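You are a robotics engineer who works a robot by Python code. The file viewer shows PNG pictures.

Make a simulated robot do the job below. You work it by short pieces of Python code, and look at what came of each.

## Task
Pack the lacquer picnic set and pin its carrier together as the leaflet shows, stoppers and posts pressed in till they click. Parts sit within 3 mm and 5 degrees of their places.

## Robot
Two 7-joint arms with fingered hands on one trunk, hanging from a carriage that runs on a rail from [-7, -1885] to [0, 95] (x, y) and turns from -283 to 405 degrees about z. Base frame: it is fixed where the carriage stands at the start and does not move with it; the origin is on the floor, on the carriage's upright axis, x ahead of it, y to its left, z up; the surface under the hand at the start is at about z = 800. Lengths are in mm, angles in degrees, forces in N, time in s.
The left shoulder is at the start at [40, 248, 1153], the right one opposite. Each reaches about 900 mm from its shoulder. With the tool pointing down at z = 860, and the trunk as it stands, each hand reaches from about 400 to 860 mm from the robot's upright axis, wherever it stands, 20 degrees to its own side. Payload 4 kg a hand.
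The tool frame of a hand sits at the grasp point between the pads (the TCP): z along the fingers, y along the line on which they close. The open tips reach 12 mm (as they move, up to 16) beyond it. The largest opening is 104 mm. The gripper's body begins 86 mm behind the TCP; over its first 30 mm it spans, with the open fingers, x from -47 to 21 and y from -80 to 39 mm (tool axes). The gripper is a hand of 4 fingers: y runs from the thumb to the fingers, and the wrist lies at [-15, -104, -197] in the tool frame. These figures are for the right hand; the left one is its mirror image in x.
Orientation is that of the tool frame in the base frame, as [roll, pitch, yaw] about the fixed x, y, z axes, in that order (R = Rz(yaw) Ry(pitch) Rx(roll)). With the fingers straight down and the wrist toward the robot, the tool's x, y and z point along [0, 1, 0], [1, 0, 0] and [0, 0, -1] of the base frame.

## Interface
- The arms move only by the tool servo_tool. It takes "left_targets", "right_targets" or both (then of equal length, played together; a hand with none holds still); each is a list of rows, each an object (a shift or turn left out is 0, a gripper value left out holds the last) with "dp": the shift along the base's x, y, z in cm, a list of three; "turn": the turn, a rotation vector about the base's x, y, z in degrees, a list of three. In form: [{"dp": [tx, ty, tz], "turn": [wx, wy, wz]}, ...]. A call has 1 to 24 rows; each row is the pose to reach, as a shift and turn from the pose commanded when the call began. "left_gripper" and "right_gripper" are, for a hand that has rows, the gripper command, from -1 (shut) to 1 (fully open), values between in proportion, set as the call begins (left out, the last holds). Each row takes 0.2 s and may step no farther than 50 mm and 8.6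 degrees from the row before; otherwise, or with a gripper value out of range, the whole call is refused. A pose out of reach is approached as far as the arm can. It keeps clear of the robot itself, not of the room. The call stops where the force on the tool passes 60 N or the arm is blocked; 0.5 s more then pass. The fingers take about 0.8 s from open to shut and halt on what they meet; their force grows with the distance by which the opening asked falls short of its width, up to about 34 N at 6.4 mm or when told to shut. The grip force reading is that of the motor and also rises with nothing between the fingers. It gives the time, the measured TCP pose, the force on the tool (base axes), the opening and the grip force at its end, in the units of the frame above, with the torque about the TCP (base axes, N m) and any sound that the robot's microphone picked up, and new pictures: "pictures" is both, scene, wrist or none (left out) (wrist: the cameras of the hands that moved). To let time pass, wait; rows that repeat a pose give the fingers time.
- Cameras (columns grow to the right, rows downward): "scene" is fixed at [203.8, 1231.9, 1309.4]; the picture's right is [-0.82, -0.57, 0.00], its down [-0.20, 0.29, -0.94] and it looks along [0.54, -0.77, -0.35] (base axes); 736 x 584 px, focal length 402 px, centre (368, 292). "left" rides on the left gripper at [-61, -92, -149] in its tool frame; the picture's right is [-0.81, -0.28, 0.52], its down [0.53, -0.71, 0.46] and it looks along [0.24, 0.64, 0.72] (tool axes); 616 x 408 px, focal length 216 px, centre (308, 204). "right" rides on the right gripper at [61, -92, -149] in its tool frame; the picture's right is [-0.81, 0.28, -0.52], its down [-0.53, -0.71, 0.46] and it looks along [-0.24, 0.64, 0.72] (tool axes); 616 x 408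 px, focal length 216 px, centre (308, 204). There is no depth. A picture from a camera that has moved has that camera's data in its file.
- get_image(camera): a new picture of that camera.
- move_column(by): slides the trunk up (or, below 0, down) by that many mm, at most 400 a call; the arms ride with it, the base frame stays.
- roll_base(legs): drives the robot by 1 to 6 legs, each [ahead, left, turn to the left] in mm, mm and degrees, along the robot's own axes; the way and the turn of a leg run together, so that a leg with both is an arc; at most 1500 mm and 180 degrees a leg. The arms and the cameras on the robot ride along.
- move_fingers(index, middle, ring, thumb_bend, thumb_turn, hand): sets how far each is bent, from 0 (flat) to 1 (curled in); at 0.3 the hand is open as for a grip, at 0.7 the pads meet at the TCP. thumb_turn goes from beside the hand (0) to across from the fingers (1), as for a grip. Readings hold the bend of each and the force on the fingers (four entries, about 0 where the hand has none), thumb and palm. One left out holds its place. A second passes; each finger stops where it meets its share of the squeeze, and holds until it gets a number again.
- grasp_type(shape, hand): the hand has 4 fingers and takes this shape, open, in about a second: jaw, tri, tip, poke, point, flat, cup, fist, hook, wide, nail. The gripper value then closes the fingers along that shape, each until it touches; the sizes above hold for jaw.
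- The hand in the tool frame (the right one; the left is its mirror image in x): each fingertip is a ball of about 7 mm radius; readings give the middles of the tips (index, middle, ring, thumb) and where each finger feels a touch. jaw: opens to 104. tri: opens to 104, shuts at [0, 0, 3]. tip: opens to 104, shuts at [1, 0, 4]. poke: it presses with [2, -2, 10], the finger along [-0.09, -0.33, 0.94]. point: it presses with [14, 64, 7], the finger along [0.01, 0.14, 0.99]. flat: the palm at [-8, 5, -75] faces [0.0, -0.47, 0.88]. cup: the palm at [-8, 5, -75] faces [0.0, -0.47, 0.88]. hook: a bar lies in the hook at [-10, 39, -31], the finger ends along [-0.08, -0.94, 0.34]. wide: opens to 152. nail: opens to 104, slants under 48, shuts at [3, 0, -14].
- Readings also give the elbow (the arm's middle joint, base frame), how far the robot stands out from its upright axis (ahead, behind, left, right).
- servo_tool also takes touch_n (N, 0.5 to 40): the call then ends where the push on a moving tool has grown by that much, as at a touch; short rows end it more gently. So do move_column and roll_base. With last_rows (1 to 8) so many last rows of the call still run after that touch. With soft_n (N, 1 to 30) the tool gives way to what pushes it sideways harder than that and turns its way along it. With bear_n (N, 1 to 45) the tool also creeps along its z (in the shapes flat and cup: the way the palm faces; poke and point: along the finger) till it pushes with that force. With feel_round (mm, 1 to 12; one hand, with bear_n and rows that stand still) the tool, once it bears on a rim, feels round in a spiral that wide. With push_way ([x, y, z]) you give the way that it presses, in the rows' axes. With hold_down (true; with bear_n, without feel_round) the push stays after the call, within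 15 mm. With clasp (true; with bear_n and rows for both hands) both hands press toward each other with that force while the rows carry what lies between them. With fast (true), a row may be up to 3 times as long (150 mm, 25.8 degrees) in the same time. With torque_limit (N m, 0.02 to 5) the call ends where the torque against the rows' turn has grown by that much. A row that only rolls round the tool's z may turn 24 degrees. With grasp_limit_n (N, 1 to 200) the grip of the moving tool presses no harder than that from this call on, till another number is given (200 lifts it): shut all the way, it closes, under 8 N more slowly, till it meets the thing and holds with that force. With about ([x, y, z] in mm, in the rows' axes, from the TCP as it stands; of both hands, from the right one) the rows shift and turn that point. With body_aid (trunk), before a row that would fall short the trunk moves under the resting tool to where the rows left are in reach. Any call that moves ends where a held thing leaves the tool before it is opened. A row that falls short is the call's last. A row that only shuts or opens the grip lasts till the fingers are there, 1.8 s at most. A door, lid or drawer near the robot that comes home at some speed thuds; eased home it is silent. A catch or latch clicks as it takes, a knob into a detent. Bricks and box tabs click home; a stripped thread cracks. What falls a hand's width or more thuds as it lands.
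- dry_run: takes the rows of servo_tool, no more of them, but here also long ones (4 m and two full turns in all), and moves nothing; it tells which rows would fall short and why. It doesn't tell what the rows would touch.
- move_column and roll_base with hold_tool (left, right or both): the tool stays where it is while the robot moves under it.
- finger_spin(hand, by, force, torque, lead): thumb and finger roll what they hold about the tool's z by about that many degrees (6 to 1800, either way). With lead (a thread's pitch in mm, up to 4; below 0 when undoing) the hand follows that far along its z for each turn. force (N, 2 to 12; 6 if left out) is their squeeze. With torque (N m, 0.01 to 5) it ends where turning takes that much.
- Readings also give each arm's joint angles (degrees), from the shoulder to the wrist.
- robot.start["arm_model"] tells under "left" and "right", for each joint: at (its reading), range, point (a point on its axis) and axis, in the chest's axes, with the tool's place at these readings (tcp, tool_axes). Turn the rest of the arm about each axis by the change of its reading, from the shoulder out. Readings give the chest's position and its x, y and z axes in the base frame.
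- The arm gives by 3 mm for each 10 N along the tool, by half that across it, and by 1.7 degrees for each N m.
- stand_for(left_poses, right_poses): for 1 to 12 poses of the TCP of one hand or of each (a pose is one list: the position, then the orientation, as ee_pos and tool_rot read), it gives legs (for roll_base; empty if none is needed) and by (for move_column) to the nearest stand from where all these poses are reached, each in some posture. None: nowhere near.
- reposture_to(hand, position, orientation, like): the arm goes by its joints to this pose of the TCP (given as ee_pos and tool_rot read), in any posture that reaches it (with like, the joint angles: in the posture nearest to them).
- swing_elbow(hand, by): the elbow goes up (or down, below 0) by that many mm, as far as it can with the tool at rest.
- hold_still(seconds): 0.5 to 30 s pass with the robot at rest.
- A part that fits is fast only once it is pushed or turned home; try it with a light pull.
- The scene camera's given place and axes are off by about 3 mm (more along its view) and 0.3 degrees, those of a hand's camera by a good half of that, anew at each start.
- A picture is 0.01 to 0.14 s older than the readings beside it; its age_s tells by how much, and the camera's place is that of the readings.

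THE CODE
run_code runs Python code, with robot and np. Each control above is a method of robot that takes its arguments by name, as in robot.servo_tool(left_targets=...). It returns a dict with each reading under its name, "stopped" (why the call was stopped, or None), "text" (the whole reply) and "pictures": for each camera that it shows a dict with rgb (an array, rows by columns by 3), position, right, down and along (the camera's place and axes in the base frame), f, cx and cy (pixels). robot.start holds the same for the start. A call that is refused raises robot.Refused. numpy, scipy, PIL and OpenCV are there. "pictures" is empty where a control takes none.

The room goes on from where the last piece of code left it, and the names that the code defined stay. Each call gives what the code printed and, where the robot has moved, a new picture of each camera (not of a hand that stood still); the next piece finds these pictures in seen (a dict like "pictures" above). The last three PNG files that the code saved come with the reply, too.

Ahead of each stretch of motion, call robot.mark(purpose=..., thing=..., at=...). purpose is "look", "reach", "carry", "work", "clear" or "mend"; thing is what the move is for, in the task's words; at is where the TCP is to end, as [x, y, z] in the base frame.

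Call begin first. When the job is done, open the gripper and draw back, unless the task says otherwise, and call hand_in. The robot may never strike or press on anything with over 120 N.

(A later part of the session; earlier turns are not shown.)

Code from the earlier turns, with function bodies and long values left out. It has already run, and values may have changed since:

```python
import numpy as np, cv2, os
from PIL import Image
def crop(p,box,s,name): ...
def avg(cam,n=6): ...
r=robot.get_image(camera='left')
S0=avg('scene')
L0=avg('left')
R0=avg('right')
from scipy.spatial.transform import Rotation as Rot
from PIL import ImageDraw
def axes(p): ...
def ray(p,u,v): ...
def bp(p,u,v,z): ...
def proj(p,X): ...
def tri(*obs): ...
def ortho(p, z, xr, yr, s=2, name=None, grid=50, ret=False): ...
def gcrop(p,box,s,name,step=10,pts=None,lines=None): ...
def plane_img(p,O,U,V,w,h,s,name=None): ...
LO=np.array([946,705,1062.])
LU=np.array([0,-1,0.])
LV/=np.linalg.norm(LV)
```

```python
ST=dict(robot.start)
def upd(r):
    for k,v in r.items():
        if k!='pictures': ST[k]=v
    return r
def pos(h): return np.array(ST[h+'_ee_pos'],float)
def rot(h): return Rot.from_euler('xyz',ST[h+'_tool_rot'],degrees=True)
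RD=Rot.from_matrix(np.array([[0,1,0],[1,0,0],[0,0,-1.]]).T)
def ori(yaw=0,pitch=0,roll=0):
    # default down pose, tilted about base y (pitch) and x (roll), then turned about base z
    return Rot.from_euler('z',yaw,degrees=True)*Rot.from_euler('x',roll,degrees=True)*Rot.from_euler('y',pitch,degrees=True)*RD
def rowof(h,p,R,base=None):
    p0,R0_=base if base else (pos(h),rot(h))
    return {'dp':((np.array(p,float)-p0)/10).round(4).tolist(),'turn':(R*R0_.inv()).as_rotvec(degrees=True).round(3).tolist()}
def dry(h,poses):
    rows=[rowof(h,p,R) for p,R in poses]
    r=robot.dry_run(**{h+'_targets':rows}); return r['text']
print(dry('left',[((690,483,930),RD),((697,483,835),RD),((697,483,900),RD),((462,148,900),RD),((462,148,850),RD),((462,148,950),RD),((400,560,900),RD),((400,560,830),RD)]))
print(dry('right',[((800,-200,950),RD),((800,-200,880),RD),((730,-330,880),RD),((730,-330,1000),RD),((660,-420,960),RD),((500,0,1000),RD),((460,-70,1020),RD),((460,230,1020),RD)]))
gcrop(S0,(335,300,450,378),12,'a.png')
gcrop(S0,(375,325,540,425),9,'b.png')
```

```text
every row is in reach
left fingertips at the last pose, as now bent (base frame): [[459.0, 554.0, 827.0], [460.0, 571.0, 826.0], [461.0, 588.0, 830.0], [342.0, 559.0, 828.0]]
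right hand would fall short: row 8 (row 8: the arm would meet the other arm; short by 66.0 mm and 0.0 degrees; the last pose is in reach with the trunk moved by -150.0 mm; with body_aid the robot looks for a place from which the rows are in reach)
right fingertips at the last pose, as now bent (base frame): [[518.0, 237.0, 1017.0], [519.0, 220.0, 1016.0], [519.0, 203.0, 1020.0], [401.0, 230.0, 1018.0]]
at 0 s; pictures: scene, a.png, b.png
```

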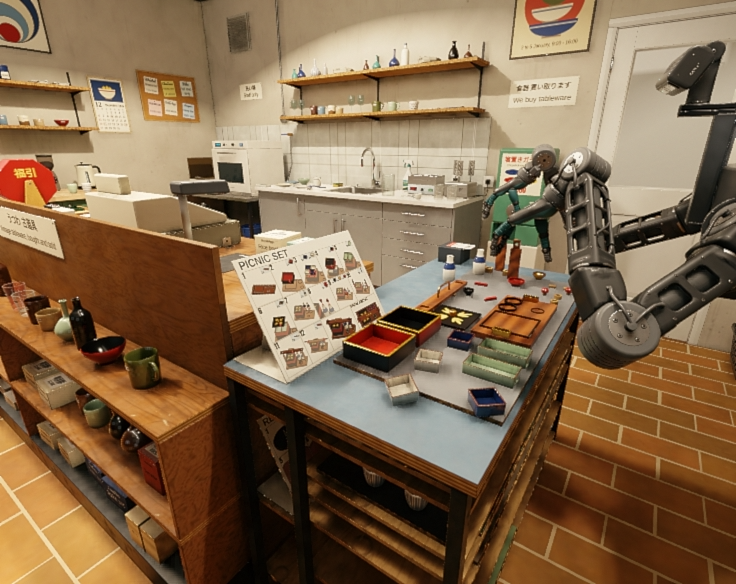

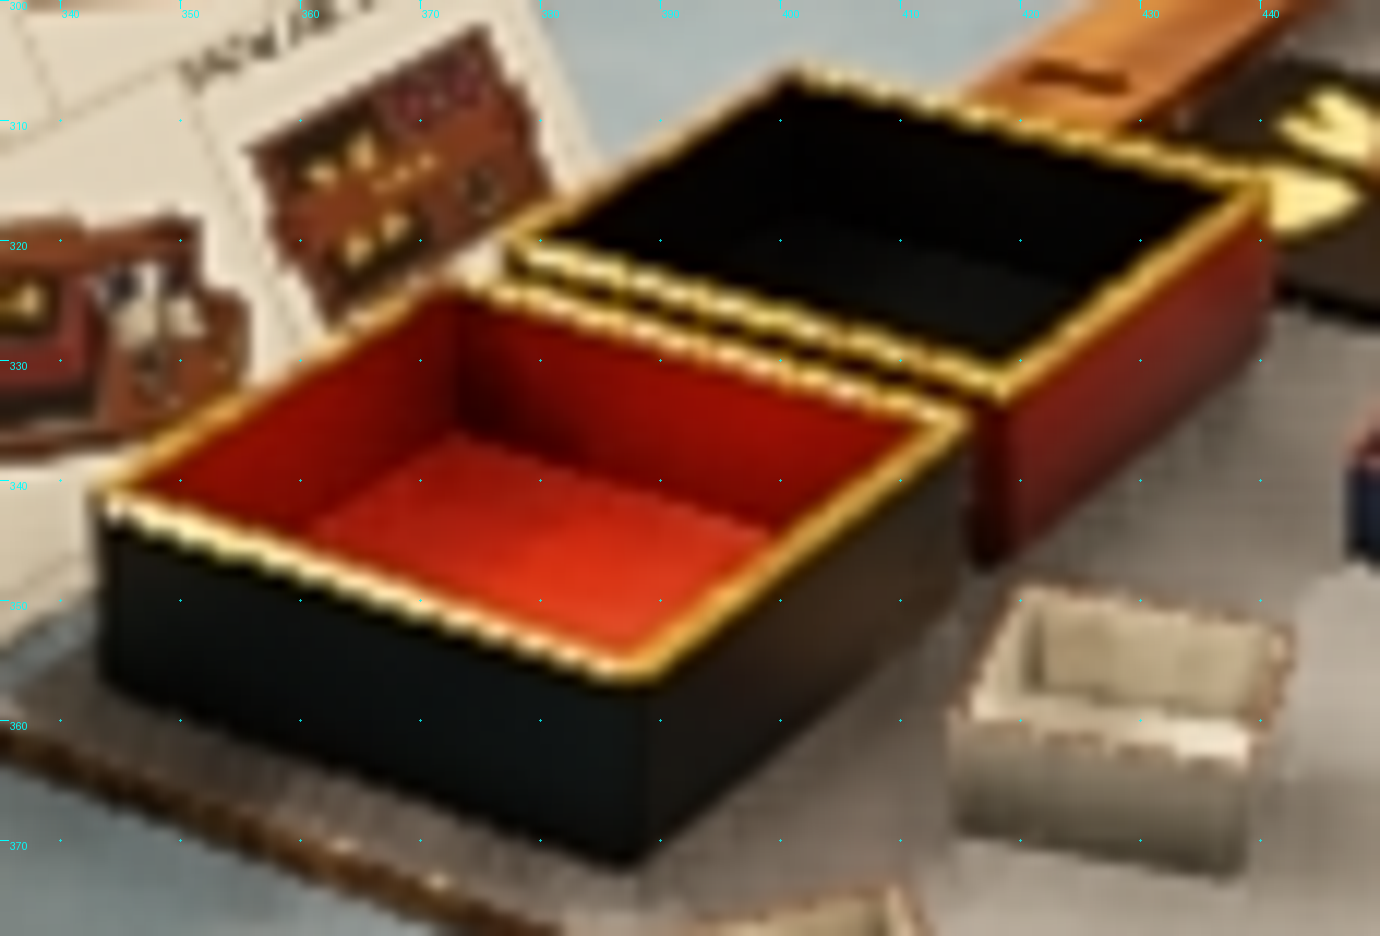

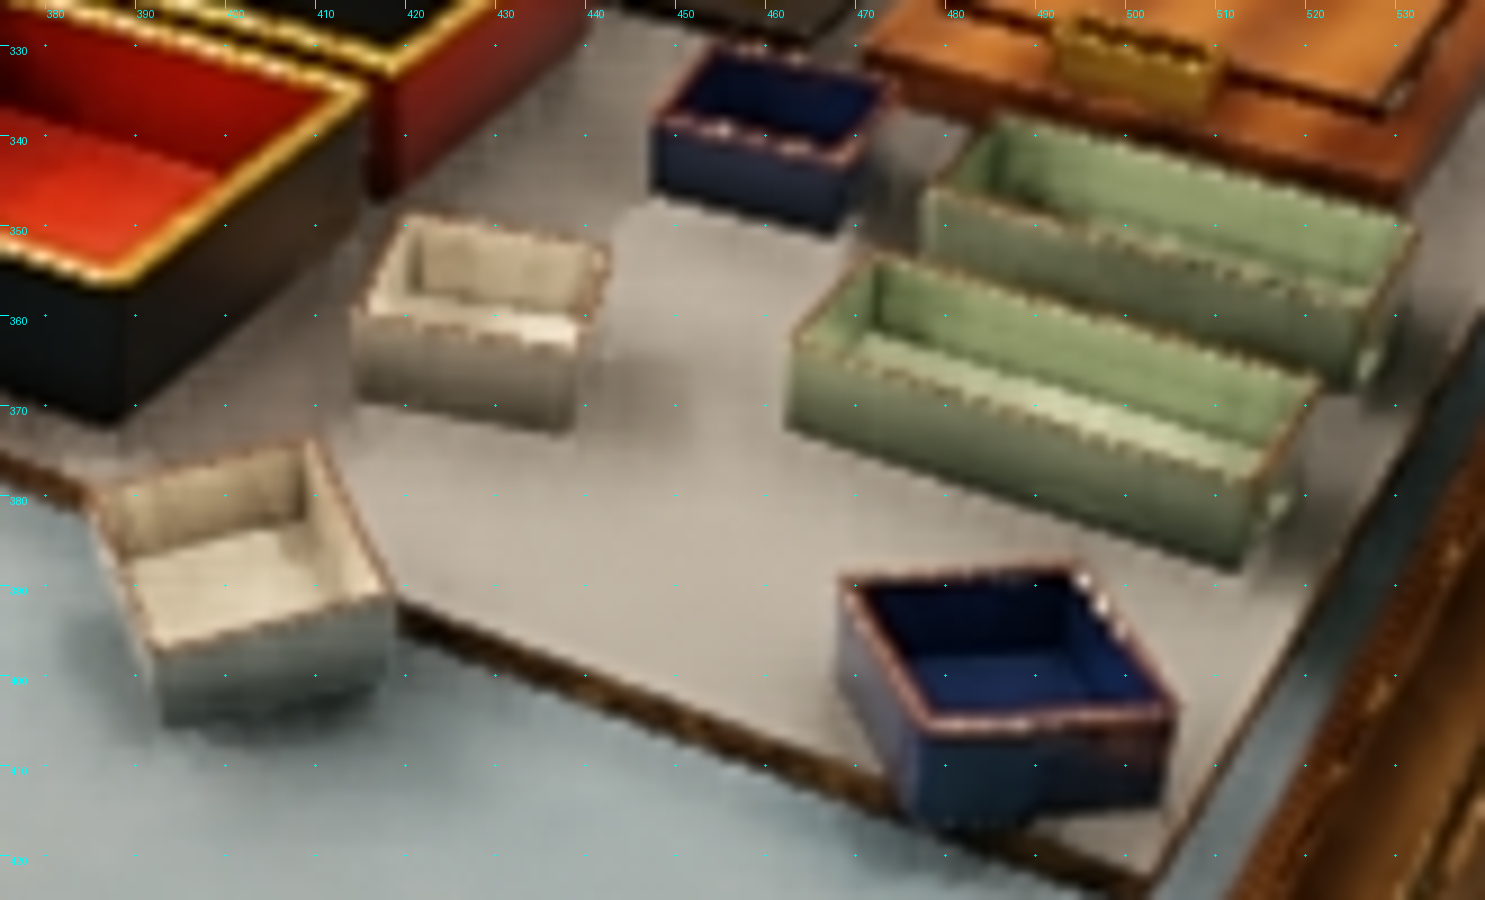

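```python
def c2(box,s,x,y): return (box[0]+x/s,box[1]+y/s)
b=(335,300);s=12
for z in (850,855,860):
    print(z,[bp(S0,*c2(b,s,*q),z) for q in [(85,495),(640,685),(975,412),(440,275)]])
print('bottom',[bp(S0,*c2(b,s,*q),808) for q in [(100,685),(635,872),(985,575)]])
from scipy.spatial.transform import Slerp
from scipy.interpolate import splprep,splev
def path_rows(h,wps,step=35,astep=7.5,blend=40,ease=True,base=None,nmin=1):
    """wps: list of (pos,Rot); corners rounded; rows evenly spread with eased ends"""
    p0,Rs=base if base else (pos(h),rot(h))
    Pn=[p0]+[np.array(w[0],float) for w in wps]; Rn=[Rs]+[w[1] for w in wps]
    seg=[max(np.linalg.norm(Pn[i+1]-Pn[i])/step,np.degrees((Rn[i+1]*Rn[i].inv()).magnitude())/astep,1e-3) for i in range(len(wps))]
    T=np.r_[0,np.cumsum(seg)]; sl=Slerp(T,Rot.concatenate(Rn)); Pn=np.array(Pn)
    def lin(t): return np.array([np.interp(t,T,Pn[:,k]) for k in range(3)])
    def P(t):
        for i in range(1,len(T)-1):
            l0=np.linalg.norm(Pn[i]-Pn[i-1]);l1=np.linalg.norm(Pn[i+1]-Pn[i])
            a=seg[i-1]*min(.45,blend/max(l0,1e-6)); b=seg[i]*min(.45,blend/max(l1,1e-6))
            if T[i]-a<t<T[i]+b:
                u=(t-T[i]+a)/(a+b); return (1-u)**2*lin(T[i]-a)+2*u*(1-u)*Pn[i]+u*u*lin(T[i]+b)
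        return lin(t)
    n=max(nmin,int(np.ceil(T[-1]+(1.0 if ease and T[-1]>1.5 else 0))))
    w=np.ones(n)
    if ease and n>=3: w[0]=.55;w[-1]=.45
    ts=np.cumsum(w)/w.sum()*T[-1]; ts[-1]=T[-1]
    return [(P(t),sl(min(t,T[-1]))) for t in ts]
def show(r,h):
    print(h,'pos',np.array(r[h+'_ee_pos']),'rot',(rot(h)*RD.inv()).as_rotvec(degrees=True),'F',r[h+'_force'],'T',r[h+'_wrist_torque'],'w',r[h+'_gripper_width'],'ff',r[h+'_finger forces'],'stop',r['stopped'],'t',r['clock'])
    for l in r['text'].split('\n'):
        k=l.split(':')[0]
        if k not in r and l.strip(): print('   >',l)
        elif 'sound' in k or 'mean' in k or 'touch' in k: print('   >',l)
LOG=[]
def go(h,wps,grip=None,step=35,astep=7.5,blend=40,ease=True,hold=0,nmin=1,quiet=False,**kw):
    poses=path_rows(h,wps,step,astep,blend,ease,nmin=nmin)
    poses+= [poses[-1]]*hold
    while poses:
        k=len(poses) if len(poses)<=24 else min(24,(len(poses)+1)//2)
        rows=[rowof(h,p,R) for p,R in poses[:k]]; poses=poses[k:]
        a={h+'_targets':rows}
        if grip is not None: a[h+'_gripper']=grip
        r=upd(robot.servo_tool(**a,**kw)); LOG.append(r)
        if r['stopped']: break
    if not quiet: show(r,h)
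    return r
PIC={}
def snap(cam,name,n=4):
    q=avg(cam,n); q['cam']=cam
    if cam!='scene': q['tp']=pos(cam); q['tR']=rot(cam); q['tips']=np.array(ST[cam+'_fingertips'])
    PIC[name]=q; return q
for q,c,n in ((S0,'scene','S0'),(L0,'left','L0'),(R0,'right','R0')):
    q['cam']=c; PIC[n]=q
    if c!='scene': q['tp']=pos(c); q['tR']=rot(c); q['tips']=np.array(ST[c+'_fingertips'])
robot.mark(purpose='reach',thing='black tier',at=[690,480,925])
r=upd(robot.grasp_type(shape='wide',hand='left'))
r=go('left',[((690,480,925),RD)])
print(r['text'])
L1=snap('left','L1')
plane_img(L1,LO,LU,LV,440,305,3.4,'a.png');crop(L1,(0,0,616,408),2.4,'b.png')
```

```text
850 [array([764.9, 539.5, 850. ]), array([629.5, 540.5, 850. ]), array([633.1, 400.9, 850. ]), array([765.9, 408.8, 850. ])]
855 [array([758.8, 547.1, 855. ]), array([624.9, 548. , 855. ]), array([628.4, 410. , 855. ]), array([759.8, 417.8, 855. ])]
860 [array([752.7, 554.6, 860. ]), array([620.3, 555.5, 860. ]), array([623.8, 419. , 860. ]), array([753.7, 426.7, 860. ])]
bottom [array([760.5, 541.5, 808. ]), array([630.5, 539.3, 808. ]), array([632.5, 393.9, 808. ])]
left pos [690.9 477.9 926.1] rot [-0.1  0.1 -0.2] F [0.0, -1.0, 0.7] T [-0.01, 0.02, 0.0] w 151.4 ff [0.1, 0.0, 0.0, 0.0, 0.0, 0.0] stop None t 3.8
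clock: 3.8
left_ee_pos: [690.9, 477.9, 926.1]
left_tool_rot: [-179.9, 0.1, 89.8]
left_force: [0.0, -1.0, 0.7]
left_wrist_torque: [-0.01, 0.02, 0.0]
left_gripper_width: 151.4
left_grip_force: 0.1
left_shape: wide
left_bend: [0.14, 0.16, 0.13, 0.0, 1.0]
left_finger forces: [0.1, 0.0, 0.0, 0.0, 0.0, 0.0]
left_fingertips: [[-5.9, 82.2, -14.0], [10.8, 82.8, -13.1], [27.8, 83.8, -17.6], [-0.1, -84.3, -14.6]]
left_joint angles: [52.3, 44.5, -24.7, 66.2, 49.9, -71.7, -0.7]
left_elbow: [246.1, 466.9, 1030.4]
right_ee_pos: [612.8, -172.2, 1072.6]
right_tool_rot: [179.9, 0.1, 89.8]
right_force: [-0.1, -0.5, -0.4]
right_wrist_torque: [0.02, -0.02, 0.03]
right_gripper_width: 103.4
right_grip_force: 0.2
right_shape: jaw
right_bend: [0.3, 0.3, 0.3, 0.3, 0.97]
right_finger forces: [0.1, 0.1, 0.0, 0.1, 0.1, 0.0]
right_fingertips: [[6.1, 58.3, 3.9], [-10.2, 59.0, 3.1], [-28.0, 59.3, -0.4], [-0.8, -58.2, 2.5]]
right_joint angles: [54.9, 10.7, -18.2, 99.0, 16.6, -112.3, 21.0]
right_elbow: [318.6, -296.9, 995.2]
left joints allow a turn about the tool's z of: [50.0, -100.0]
trunk travel left (down, up): [-275.0, 488.0]
robot x, y, heading: [2.9, -0.3, -0.0]
stands out: [788.0, 94.0, 557.0, 365.0]
chest position: [0.6, 0.6, 1153.5]
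chest axes: [[1.0, 0.0, 0.0], [0.0, 1.0, 0.0], [0.0, 0.0, 1.0]]
at 4 s; pictures: scene, left, a.png, b.png
```

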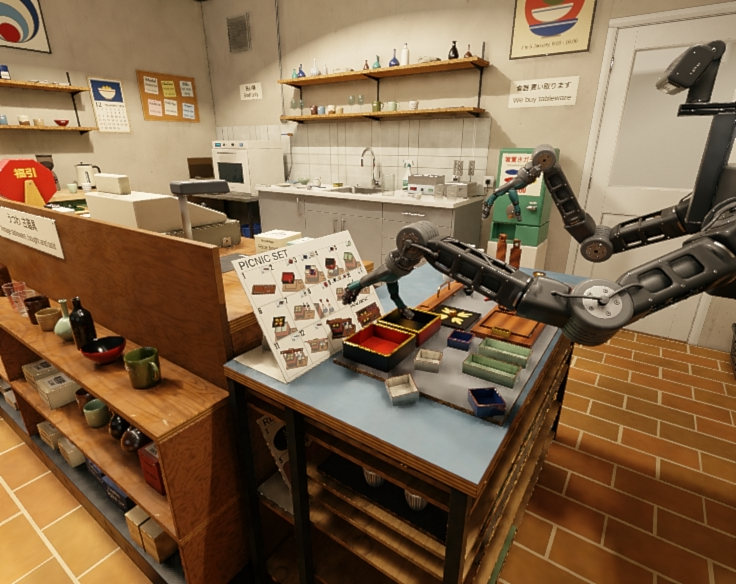

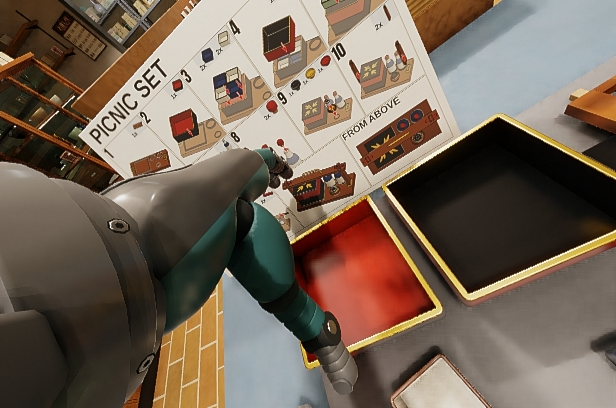

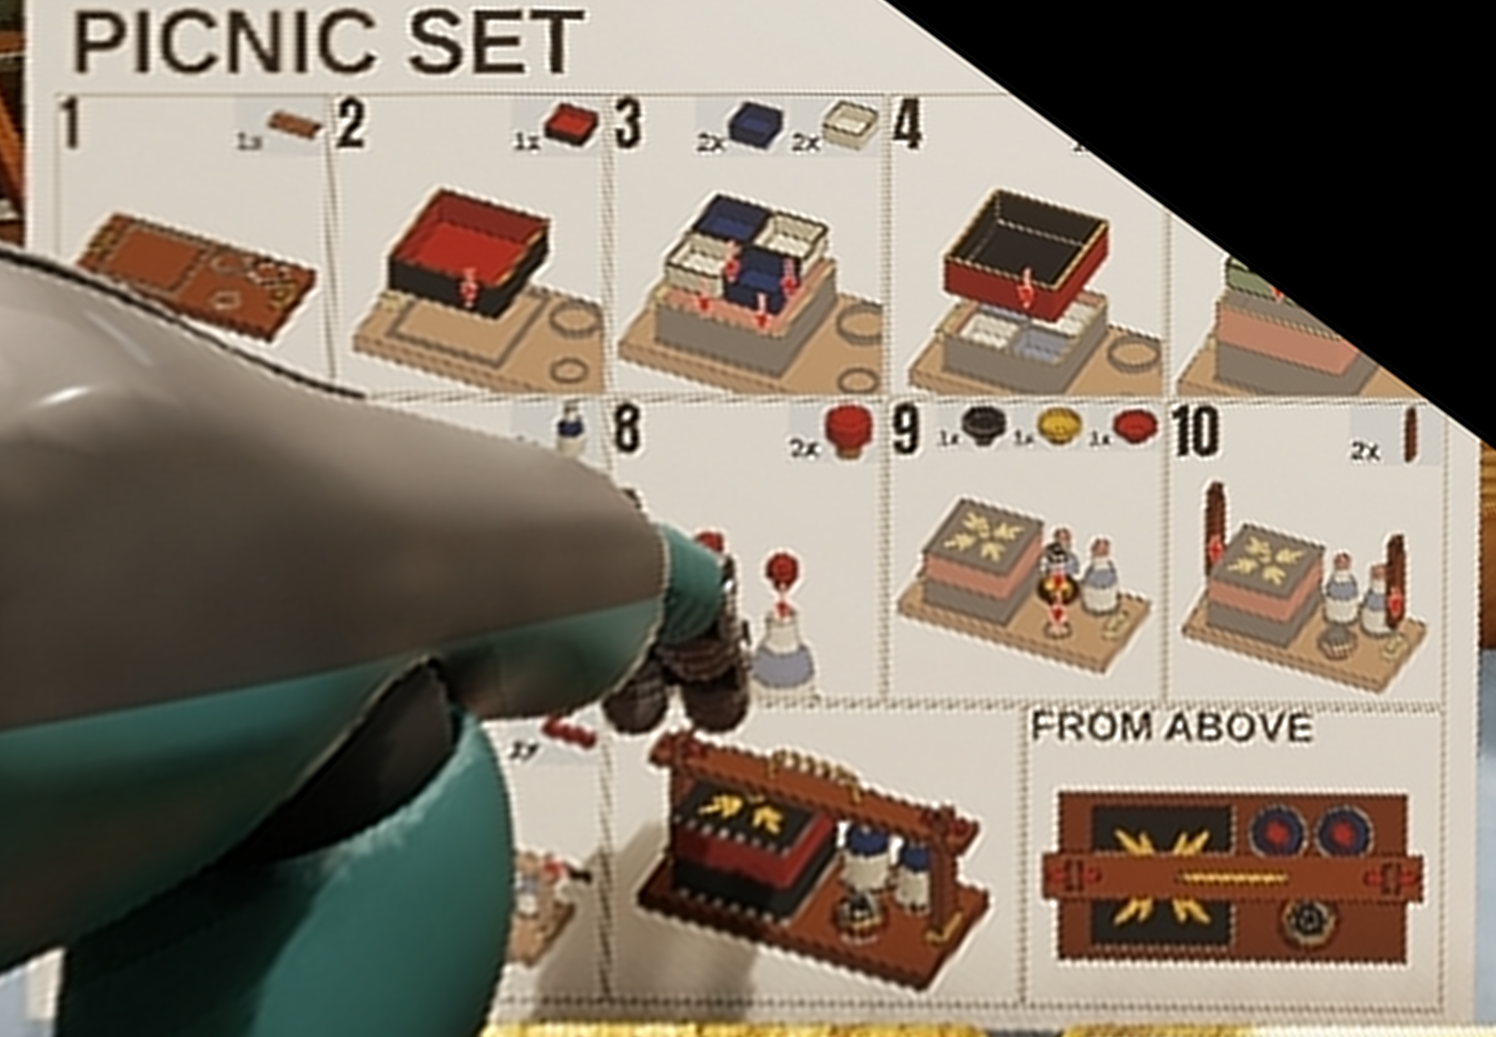

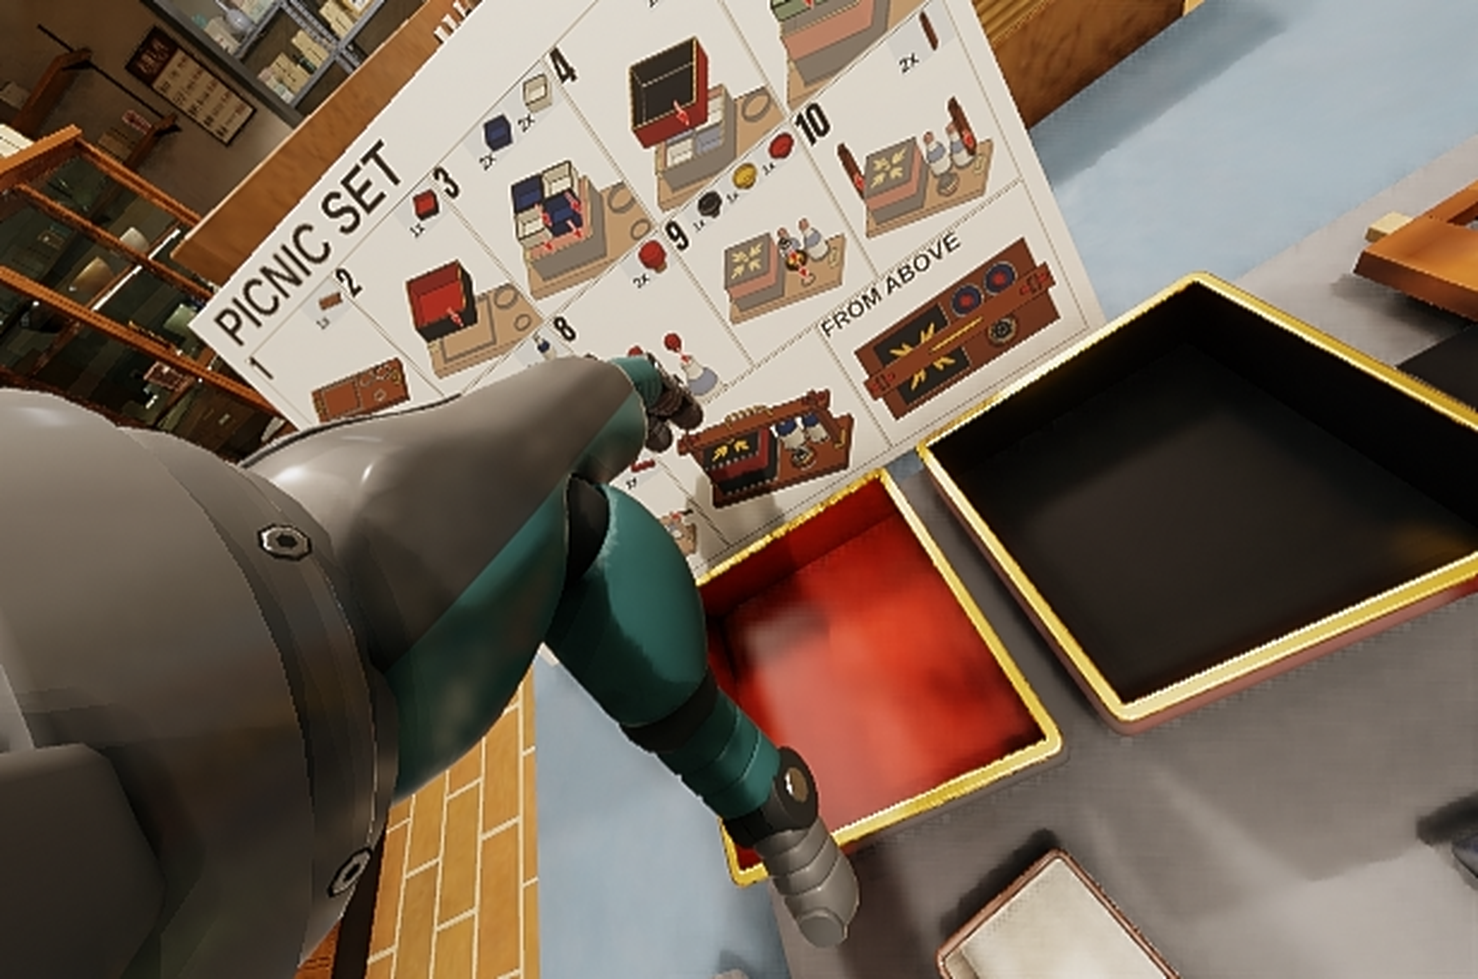

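```python
ortho(L1,855,(590,800),(250,580),4.5,'a.png',grid=20)
ortho(L0,855,(590,800),(250,580),4.5,'b.png',grid=20)
im=plane_img(L1,LO+LU*170+LV*205,LU,LV,260,95,5.7); im2=plane_img(L1,LO+LU*255+LV*115,LU,LV,175,95,8.47)
Image.fromarray(np.vstack([im[:,:1480],im2[:,:1480]])).save('c.png')
```

```text
at 4 s; pictures: a.png, b.png, c.png
```

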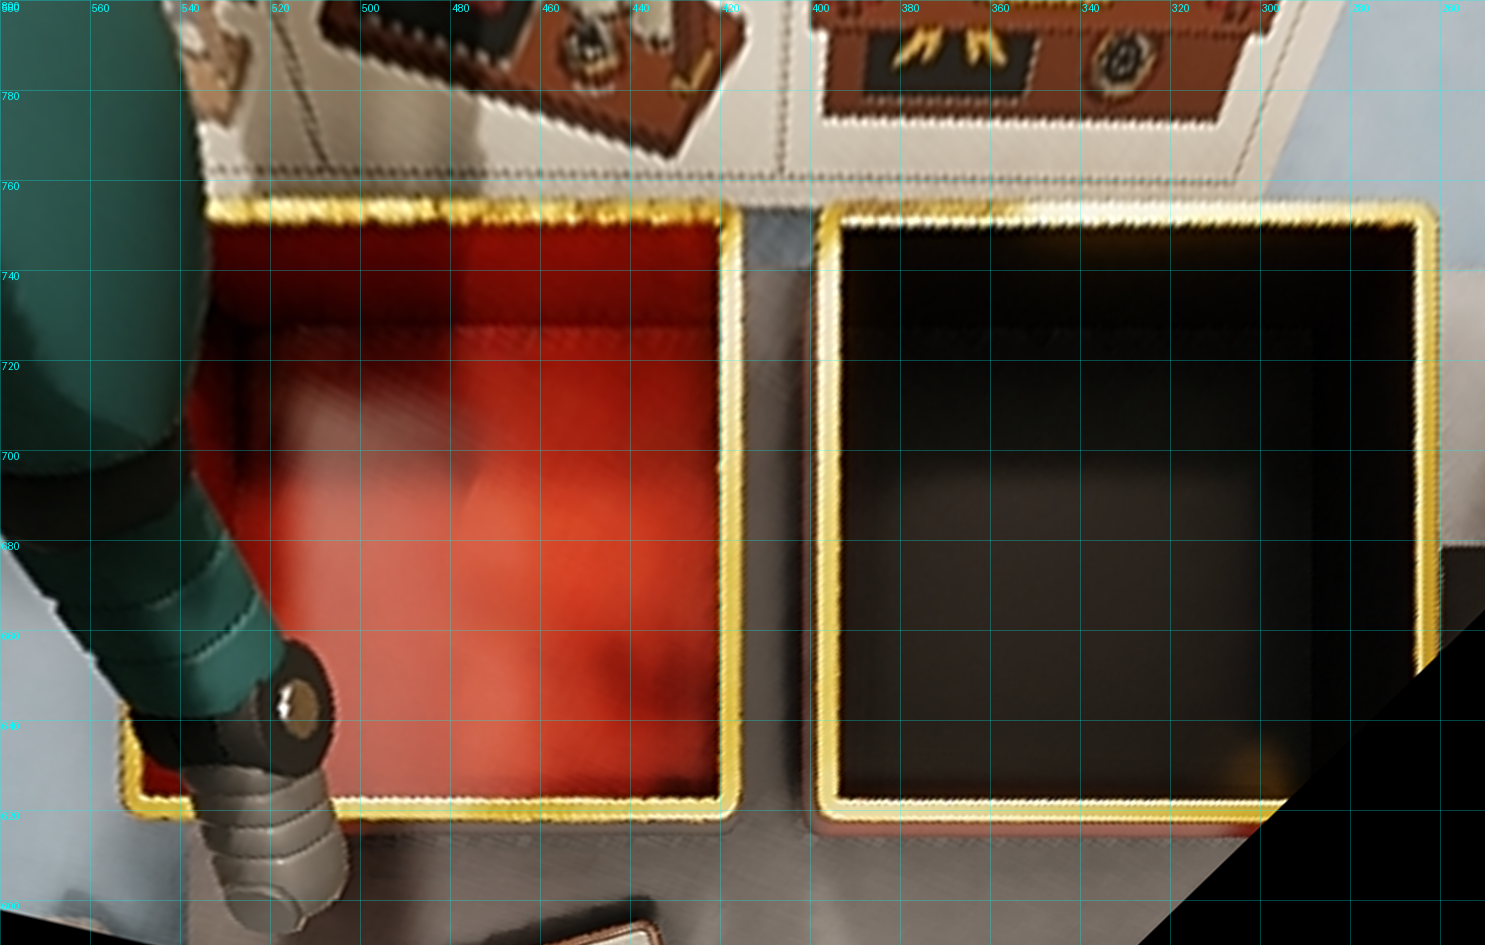

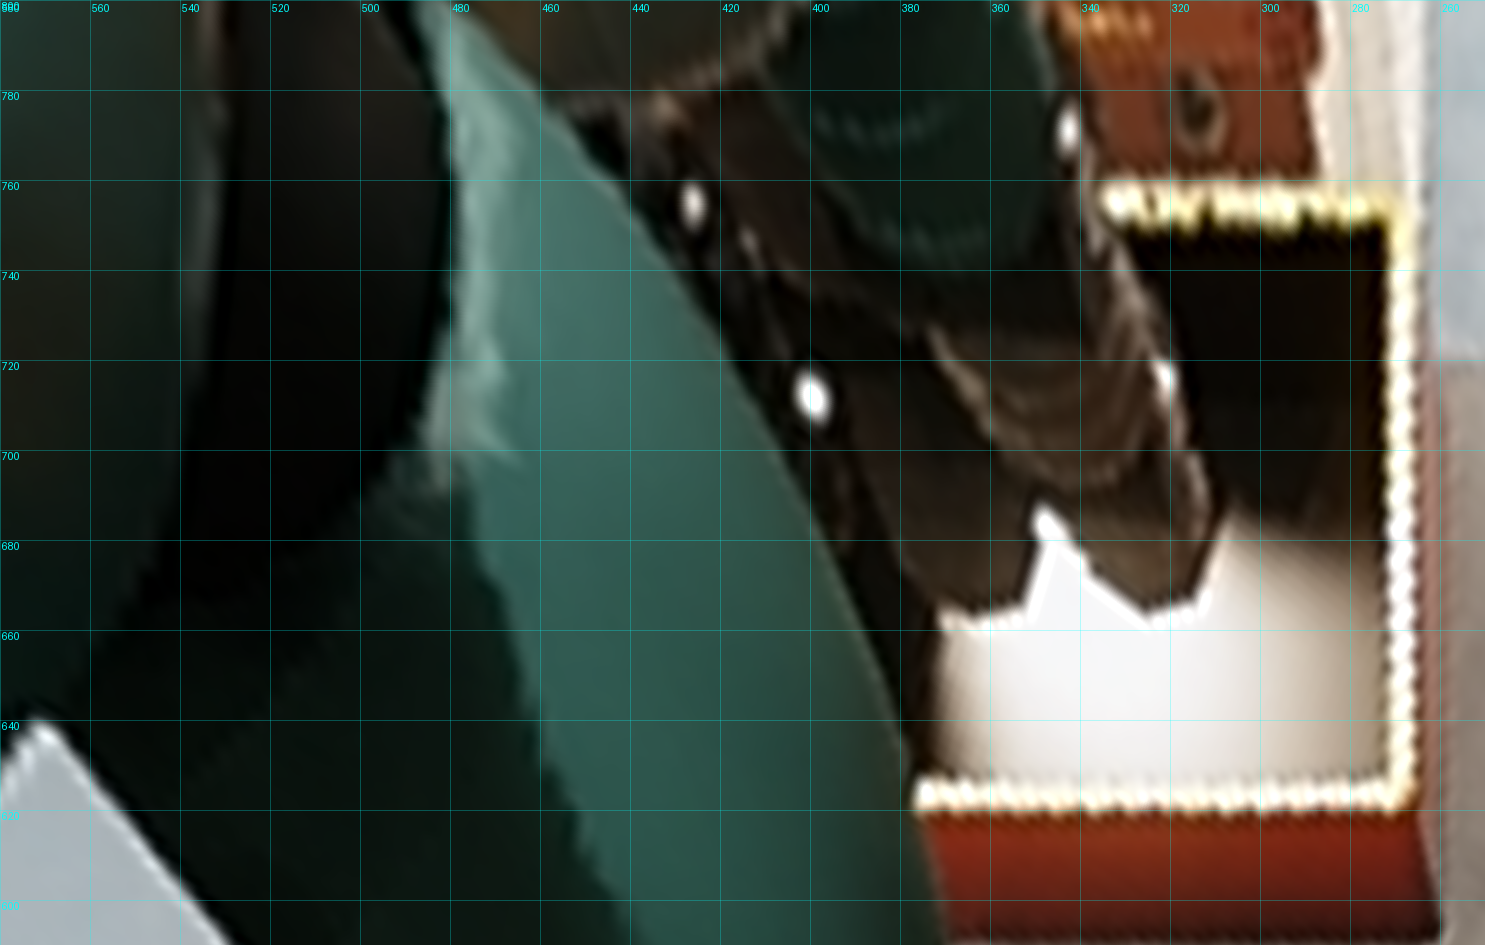

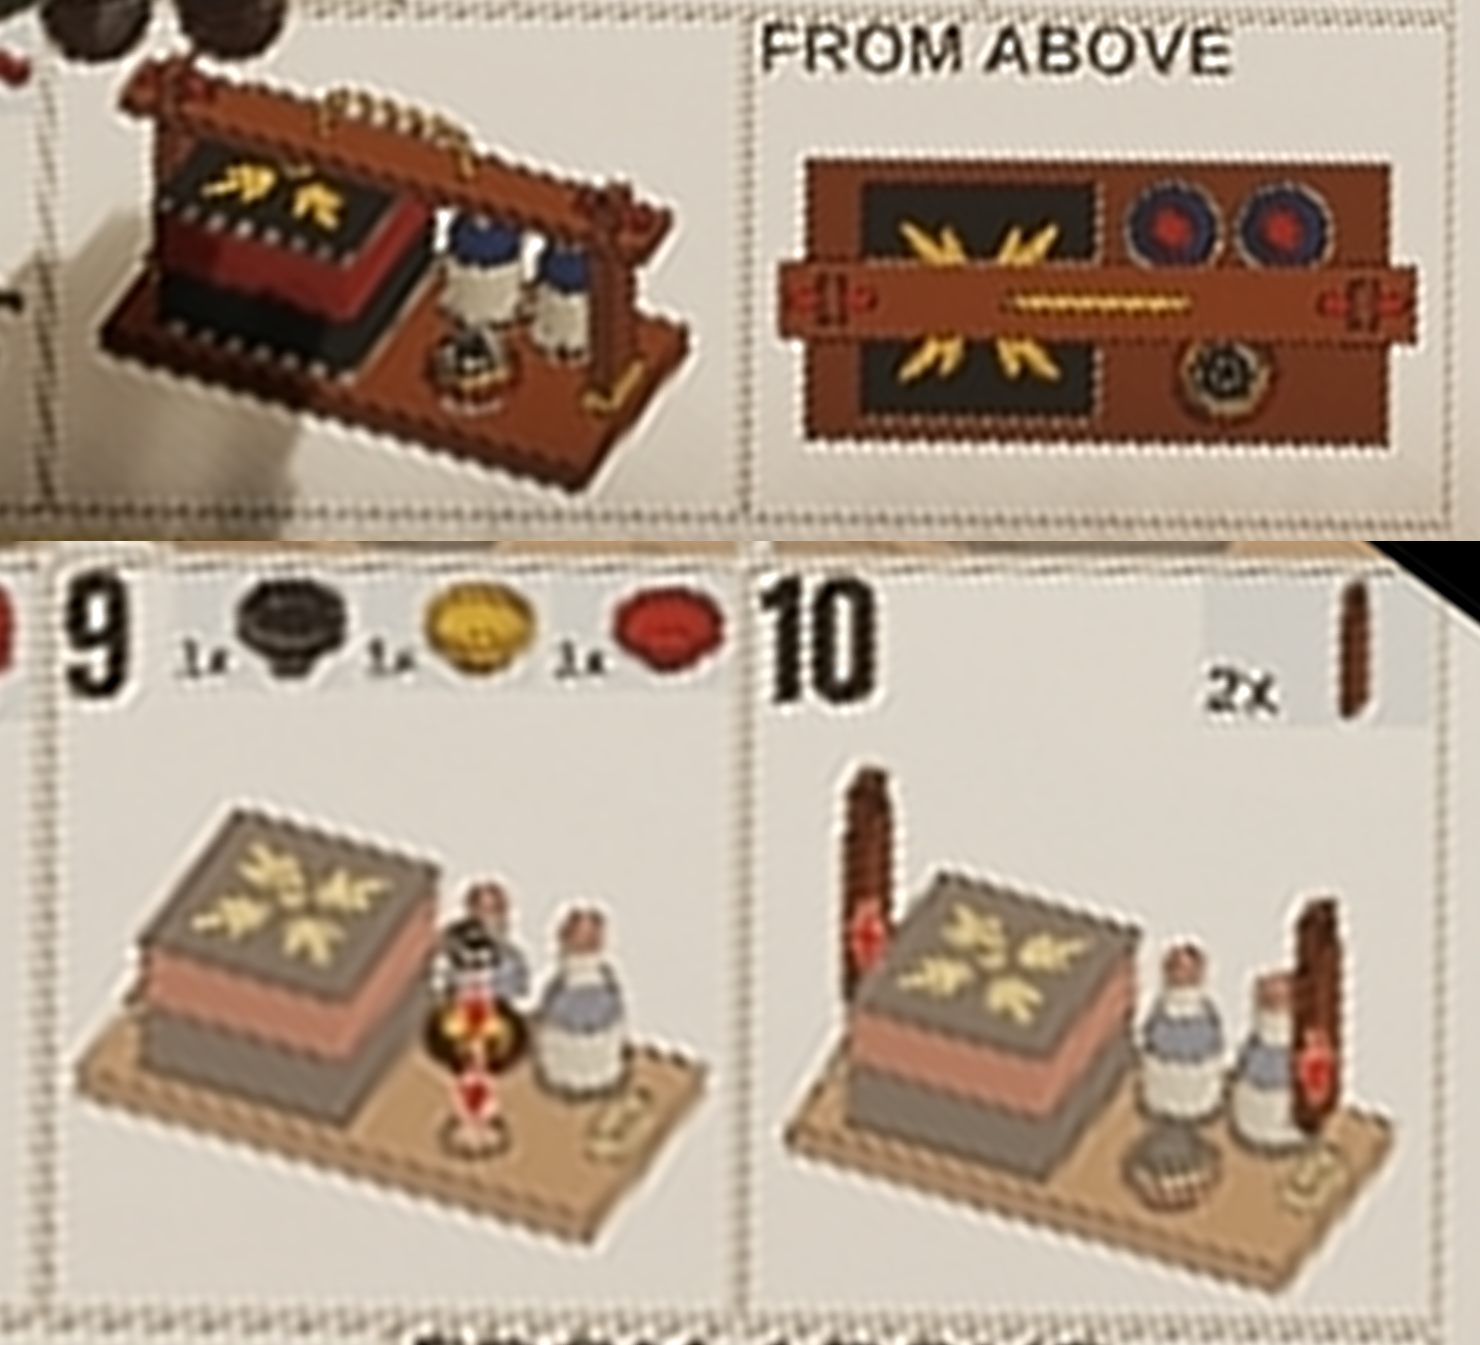

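```python
from scipy.ndimage import map_coordinates,gaussian_filter1d
PAR={};PRI={}
def defp(n,v,sig):
    v=np.atleast_1d(np.array(v,float)); PAR[n]=v.copy(); PRI[n]=(v.copy(),np.broadcast_to(np.array(sig,float),v.shape).copy())
defp('c_left',[0]*8,[1.7,1.7,2.5,.17,.17,.17,1e-4,1e-4]);defp('c_right',[0]*8,[1.7,1.7,2.5,.17,.17,.17,1e-4,1e-4]);defp('c_scene',[0]*8,[3,3,5,.3,.3,.3,1e-4,1e-4])
def cam(n,P=None,noise=True):
    P=P or PAR; p=PIC[n]
    if 'A' not in p: p['A']=axes(p)
    c=P['c_'+p['cam']]; A=p['A']; o=np.array(p['position'],float)+A.T@c[:3]
    A=Rot.from_rotvec(np.radians(c[3:6])).as_matrix().T@A
    if noise and 'n_'+n in P:
        e=P['n_'+n]; Re=Rot.from_rotvec(np.radians(e[3:])).as_matrix(); o=p['tp']+e[:3]+Re@(o-p['tp']); A=A@Re.T
    return o,A,p['f']*(1+c[7]),c[6],p['cx'],p['cy']
def pj(C,X):
    o,A,f,k,cx,cy=C; c=(np.asarray(X,float)-o)@A.T; xy=c[...,:2]/c[...,2:]
    xy=xy*(1+k*(xy**2).sum(-1,keepdims=True)); return xy*f+[cx,cy]
def cp(n,noise=True):
    o,A,f,k,cx,cy=cam(n,noise=noise); q=dict(PIC[n]); q.update(position=o,right=A[0],down=A[1],along=A[2],f=f); return q
def addnoise(n,s=.5,a=.08):
    if 'n_'+n not in PAR and PIC[n]['cam']!='scene': defp('n_'+n,[0]*6,[s]*3+[a]*3)
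OBS={}
def find(n,fn,mode,rng=3,seg=8,side=None,w=None,ok=None,sg=.8,minstr=4):
    """fn(P,t)->3D pts for t in 0..1. mode 'edge' (any), 'ridge' (bright), 'valley', 'up' (brighter toward side), 'dn'. side: 3D direction or fn(X)"""
    C=cam(n); t=np.linspace(0,1,400); X=fn(PAR,t); uv=pj(C,X); dep=(X-C[0])@C[1][2]
    H,W=PIC[n]['rgb'].shape[:2]
    vis=(uv[:,0]>4)&(uv[:,0]<W-4)&(uv[:,1]>4)&(uv[:,1]<H-4)&(dep>10)
    if ok is not None: vis&=ok(uv,X)
    if 'mask' in PIC[n]: vis&=~PIC[n]['mask'][np.clip(uv[:,1],0,H-1).astype(int),np.clip(uv[:,0],0,W-1).astype(int)]
    d=np.gradient(uv,axis=0); ln=np.linalg.norm(d,axis=1); nr=np.stack([-d[:,1],d[:,0]],1)/ln[:,None]
    if side is not None:
        sv=side(X) if callable(side) else np.array(side,float)
        sgn=np.sign(((pj(C,X+sv*.5)-uv)*nr).sum(1)); nr*=sgn[:,None]
    s=np.cumsum(ln*vis); out=[]
    if s[-1]<3: return []
    k=max(1,int(round(s[-1]/seg))); im=PIC[n]['rgb'].astype(float); off=np.arange(-rng-4,rng+4.01,.1)
    for i in range(k):
        idx=np.where(vis&(s>=i*s[-1]/k)&(s<=(i+1)*s[-1]/k))[0]
        if len(idx)<2 or idx[-1]-idx[0]>len(idx)+2: continue
        Q=uv[idx,None,:]+off[None,:,None]*nr[idx,None,:]-.5
        pr=np.stack([map_coordinates(im[...,c],[Q[...,1],Q[...,0]],order=1,mode='nearest').mean(0) for c in range(3)],1)
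        ww=np.array(w if w is not None else [1/3]*3); g=pr@ww
        if mode=='edge': sc=np.linalg.norm(gaussian_filter1d(pr,sg*10,axis=0,order=1),axis=1)*10
        elif mode=='up': sc=gaussian_filter1d(g,sg*10,order=1)*10
        elif mode=='dn': sc=-gaussian_filter1d(g,sg*10,order=1)*10
        elif mode=='ridge': sc=-gaussian_filter1d(g,sg*10,order=2,truncate=5)*100
        elif mode=='valley': sc=gaussian_filter1d(g,sg*10,order=2,truncate=5)*100
        m=np.abs(off)<=rng; j=np.argmax(np.where(m,sc,-1e9))
        if abs(off[j])>rng-.15 or sc[j]<minstr: continue
        c=idx[len(idx)//2]; out.append((t[c],*(uv[c]+off[j]*nr[c])))
    return np.array(out)
def obs(key,n,fn,mode,sig=.5,**kw):
    addnoise(n); o=find(n,fn,mode,**kw)
    if len(o): OBS[(key,n)]=('c',fn,o,sig)
    else: OBS.pop((key,n),None)
def obsp(key,n,fn,u,v,sig=.7):
    addnoise(n); OBS[(key,n)]=('p',fn,np.array([u,v]),sig)
def res1(k,P,Cs=None):
    typ,fn,o,sig=OBS[k]; n=k[1]
    if Cs is None: C=cam(n,P)
    else:
        if n not in Cs: Cs[n]=cam(n,P)
        C=Cs[n]
    if typ=='p': return (pj(C,fn(P))-o)/sig
    t=o[:,0]; m=len(t); uv=pj(C,fn(P,np.r_[t,t+1e-3])); a=uv[:m]; d=uv[m:]-a; d/=np.linalg.norm(d,axis=1)[:,None]
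    e=o[:,1:]-a; return (e[:,0]*d[:,1]-e[:,1]*d[:,0])/sig
class Spy(dict):
    def __getitem__(s,k): s.used.add(k); return dict.__getitem__(s,k)
def solve(free=None,keys=None,iters=8,pr=()):
    keys=list(keys or OBS); dep={}
    for k in keys:
        S=Spy(PAR); S.used=set(); res1(k,S); dep[k]=S.used
    names=[n for n in PAR if any(n in dep[k] for k in keys) and (free is None or free(n))]
    keys=[k for k in keys if dep[k]&set(names)]
    ix={};N=0
    for n in names: ix[n]=np.arange(N,N+len(PAR[n])); N+=len(PAR[n])
    for it in range(iters):
        Hh=np.zeros((N,N)); g=np.zeros(N)
        for n in names: Hh[ix[n],ix[n]]+=1/PRI[n][1]**2; g[ix[n]]+=(PAR[n]-PRI[n][0])/PRI[n][1]**2
        for k in keys:
            r=res1(k,PAR); cols=[];J=[]; Cs={}
            for n in dep[k]:
                if n in ix:
                    for j in range(len(PAR[n])):
                        if PRI[n][1][j]<2e-4: continue
                        e=min(1e-3,PRI[n][1][j]*.01); PAR[n][j]+=e; J.append((res1(k,PAR,None if n[:2] in('c_','n_') else Cs)-r)/e); PAR[n][j]-=e; cols.append(ix[n][j])
            if not cols: continue
            J=np.array(J).T; w=1/(1+(r/(2 if it>1 else 6))**2)
            Hh[np.ix_(cols,cols)]+=J.T@(J*w[:,None]); g[cols]+=J.T@(r*w)
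        dx=-np.linalg.solve(Hh,g)
        for n in names: PAR[n]+=dx[ix[n]]
        if it>2 and np.abs(dx).max()<.01: break
    sd=np.sqrt(np.diag(np.linalg.inv(Hh)))
    with np.printoptions(precision=3 if any(p.startswith('c_') for p in pr) and False else 2,linewidth=200):
        for n in pr: print(n,PAR[n],'+-',sd[ix[n]] if n in ix else '')
    bad=[(k,np.round(np.mean(res1(k,PAR))*OBS[k][3],2),np.round(np.sqrt(np.mean(res1(k,PAR)**2))*OBS[k][3],2)) for k in keys if np.sqrt(np.mean(res1(k,PAR)**2))>1.6]
    print('bad',[(k[0],k[1],float(a),float(b)) for k,a,b in bad])
def view(n,box,s,name,extra=(),only=None):
    im=Image.fromarray(PIC[n]['rgb']).crop(box); im=im.resize((int(im.width*s),int(im.height*s)),Image.BICUBIC); d=ImageDraw.Draw(im,'RGBA'); C=cam(n); o0=np.array(box[:2])
    for k,(typ,fn,o,sig) in OBS.items():
        if k[1]!=n or (only and not k[0].startswith(only)): continue
        if typ=='c':
            d.line([tuple(a) for a in (pj(C,fn(PAR,np.linspace(0,1,40)))-o0)*s],fill=(0,255,0,170))
            for u,v in (o[:,1:]-o0)*s: d.ellipse([u-2,v-2,u+2,v+2],fill=(255,0,255,255))
        else:
            u,v=(o-o0)*s; d.ellipse([u-2,v-2,u+2,v+2],fill=(255,0,255,255)); u,v=(pj(C,fn(PAR))-o0)*s; d.ellipse([u-4,v-4,u+4,v+4],outline=(0,255,0,255))
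    for Ln in extra: d.line([tuple(a) for a in (pj(C,np.array(Ln))-o0)*s],fill=(0,255,255,200))
    if name: im.save(name)
    return im
def Rz(a): a=np.radians(a); return np.array([[np.cos(a),-np.sin(a),0],[np.sin(a),np.cos(a),0],[0,0,1]])
def segfn(f):
    def fn(P,t):
        A,B=f(P); return np.array(A)+np.asarray(t)[:,None]*(np.array(B)-np.array(A))
    return fn
def rectside(pose,dims,i,m=.08):
    """pose(P)->(centre xyz, R); dims(P)->(hx,hy,z). side i: 0 far(+x),1 left(+y),2 near,3 right"""
    def f(P):
        c,R=pose(P); hx,hy,z=dims(P); k=1-2*m
        a,b=[((hx,-hy*k),(hx,hy*k)),((hx*k,hy),(-hx*k,hy)),((-hx,hy*k),(-hx,-hy*k)),((-hx*k,-hy),(hx*k,-hy))][i]
        return c+R@np.array([*a,z]),c+R@np.array([*b,z])
    return segfn(f)
def flat(n,zf): return lambda P:(np.array([P[n][0],P[n][1],zf(P)]),Rz(P[n][2]))
SD=[(1,0,0),(0,1,0),(-1,0,0),(0,-1,0)]
def polymask(n,*polys):
    m=np.zeros(PIC[n]['rgb'].shape[:2],np.uint8)
    for p in polys: cv2.fillPoly(m,[np.array(p,np.int32)],1)
    PIC[n]['mask']=cv2.dilate(m,np.ones((7,7),np.uint8))>0
polymask('L0',[(0,160),(100,186),(150,175),(240,148),(266,156),(310,197),(295,214),(283,212),(305,268),(338,295),(352,330),(340,341),(310,325),(230,263),(160,335),(130,408),(0,408)])
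polymask('L1',[(0,160),(100,190),(150,170),(245,146),(275,148),(295,172),(270,192),(255,203),(285,225),(297,280),(340,315),(358,375),(345,396),(325,385),(298,340),(228,272),(165,335),(130,408),(0,408)])
polymask('R0',[(616,160),(516,186),(466,175),(376,148),(350,156),(306,197),(321,214),(333,212),(311,268),(278,295),(264,330),(276,341),(306,325),(386,263),(456,335),(486,408),(616,408)])
defp('zmat',808,5);defp('tier',[66,48],[5,8]);defp('T1',[686.5,484,0],[9,9,3]);defp('T2',[686.5,331,0],[9,9,3])
defp('mat',[349,767,570],[9,9,9])
zm=lambda P:P['zmat'][0]
trim=lambda P:(P['tier'][0],P['tier'][0],P['tier'][1])
for rng in (4,2.5):
    for T in('T1','T2'):
        for i in range(4):
            for n in('S0','L0','L1'):
                if T=='T1' and n=='L0': continue
                if n=='S0' and (T,i) in (('T1',3),('T2',1)) and rng>3: continue
                obs(f'{T}rim{i}',n,rectside(flat(T,zm),trim,i),'ridge',rng=rng+(3 if n=='L1' and rng>3 else 0) if n!='S0' else rng*.7,sg=2 if n=='L1' else 1,w=[.5,.8,-.6],minstr=1.5)
    solve(pr=['zmat','tier','T1','T2','c_left','c_scene'])
view('L1',(280,100,616,390),4.2,'a.png');view('S0',(335,300,450,378),12,'b.png');
```

```text
zmat [808.99] +- [4.28]
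tier [64.83 50.52] +- [0.28 4.51]
T1 [685.63 481.83  -0.15] +- [1.99 1.71 0.23]
T2 [686.34 330.75  -0.21] +- [2.01 1.84 0.17]
c_left [-0.27 -0.25  1.14  0.21  0.15 -0.1   0.    0.  ] +- [1.61 1.58 2.23 0.12 0.11 0.13 0.   0.  ]
c_scene [ 1.64  0.19 -1.83  0.1   0.25 -0.04  0.    0.  ] +- [2.58 2.55 4.19 0.15 0.16 0.2  0.   0.  ]
bad [('T1rim2', 'L1', -0.1, 0.84), ('T2rim2', 'L1', -0.09, 1.0)]
zmat [808.99] +- [4.28]
tier [64.8  50.54] +- [0.28 4.51]
T1 [685.71 481.86  -0.11] +- [1.99 1.71 0.23]
T2 [686.34 330.8   -0.18] +- [2.01 1.84 0.17]
c_left [-0.26 -0.3   1.11  0.21  0.14 -0.08  0.    0.  ] +- [1.61 1.58 2.23 0.12 0.11 0.13 0.   0.  ]
c_scene [ 1.65  0.31 -2.06  0.12  0.25 -0.04  0.    0.  ] +- [2.58 2.54 4.19 0.15 0.16 0.2  0.   0.  ]
bad [('T1rim2', 'L1', -0.18, 0.81)]
at 4 s; pictures: a.png, b.png
```

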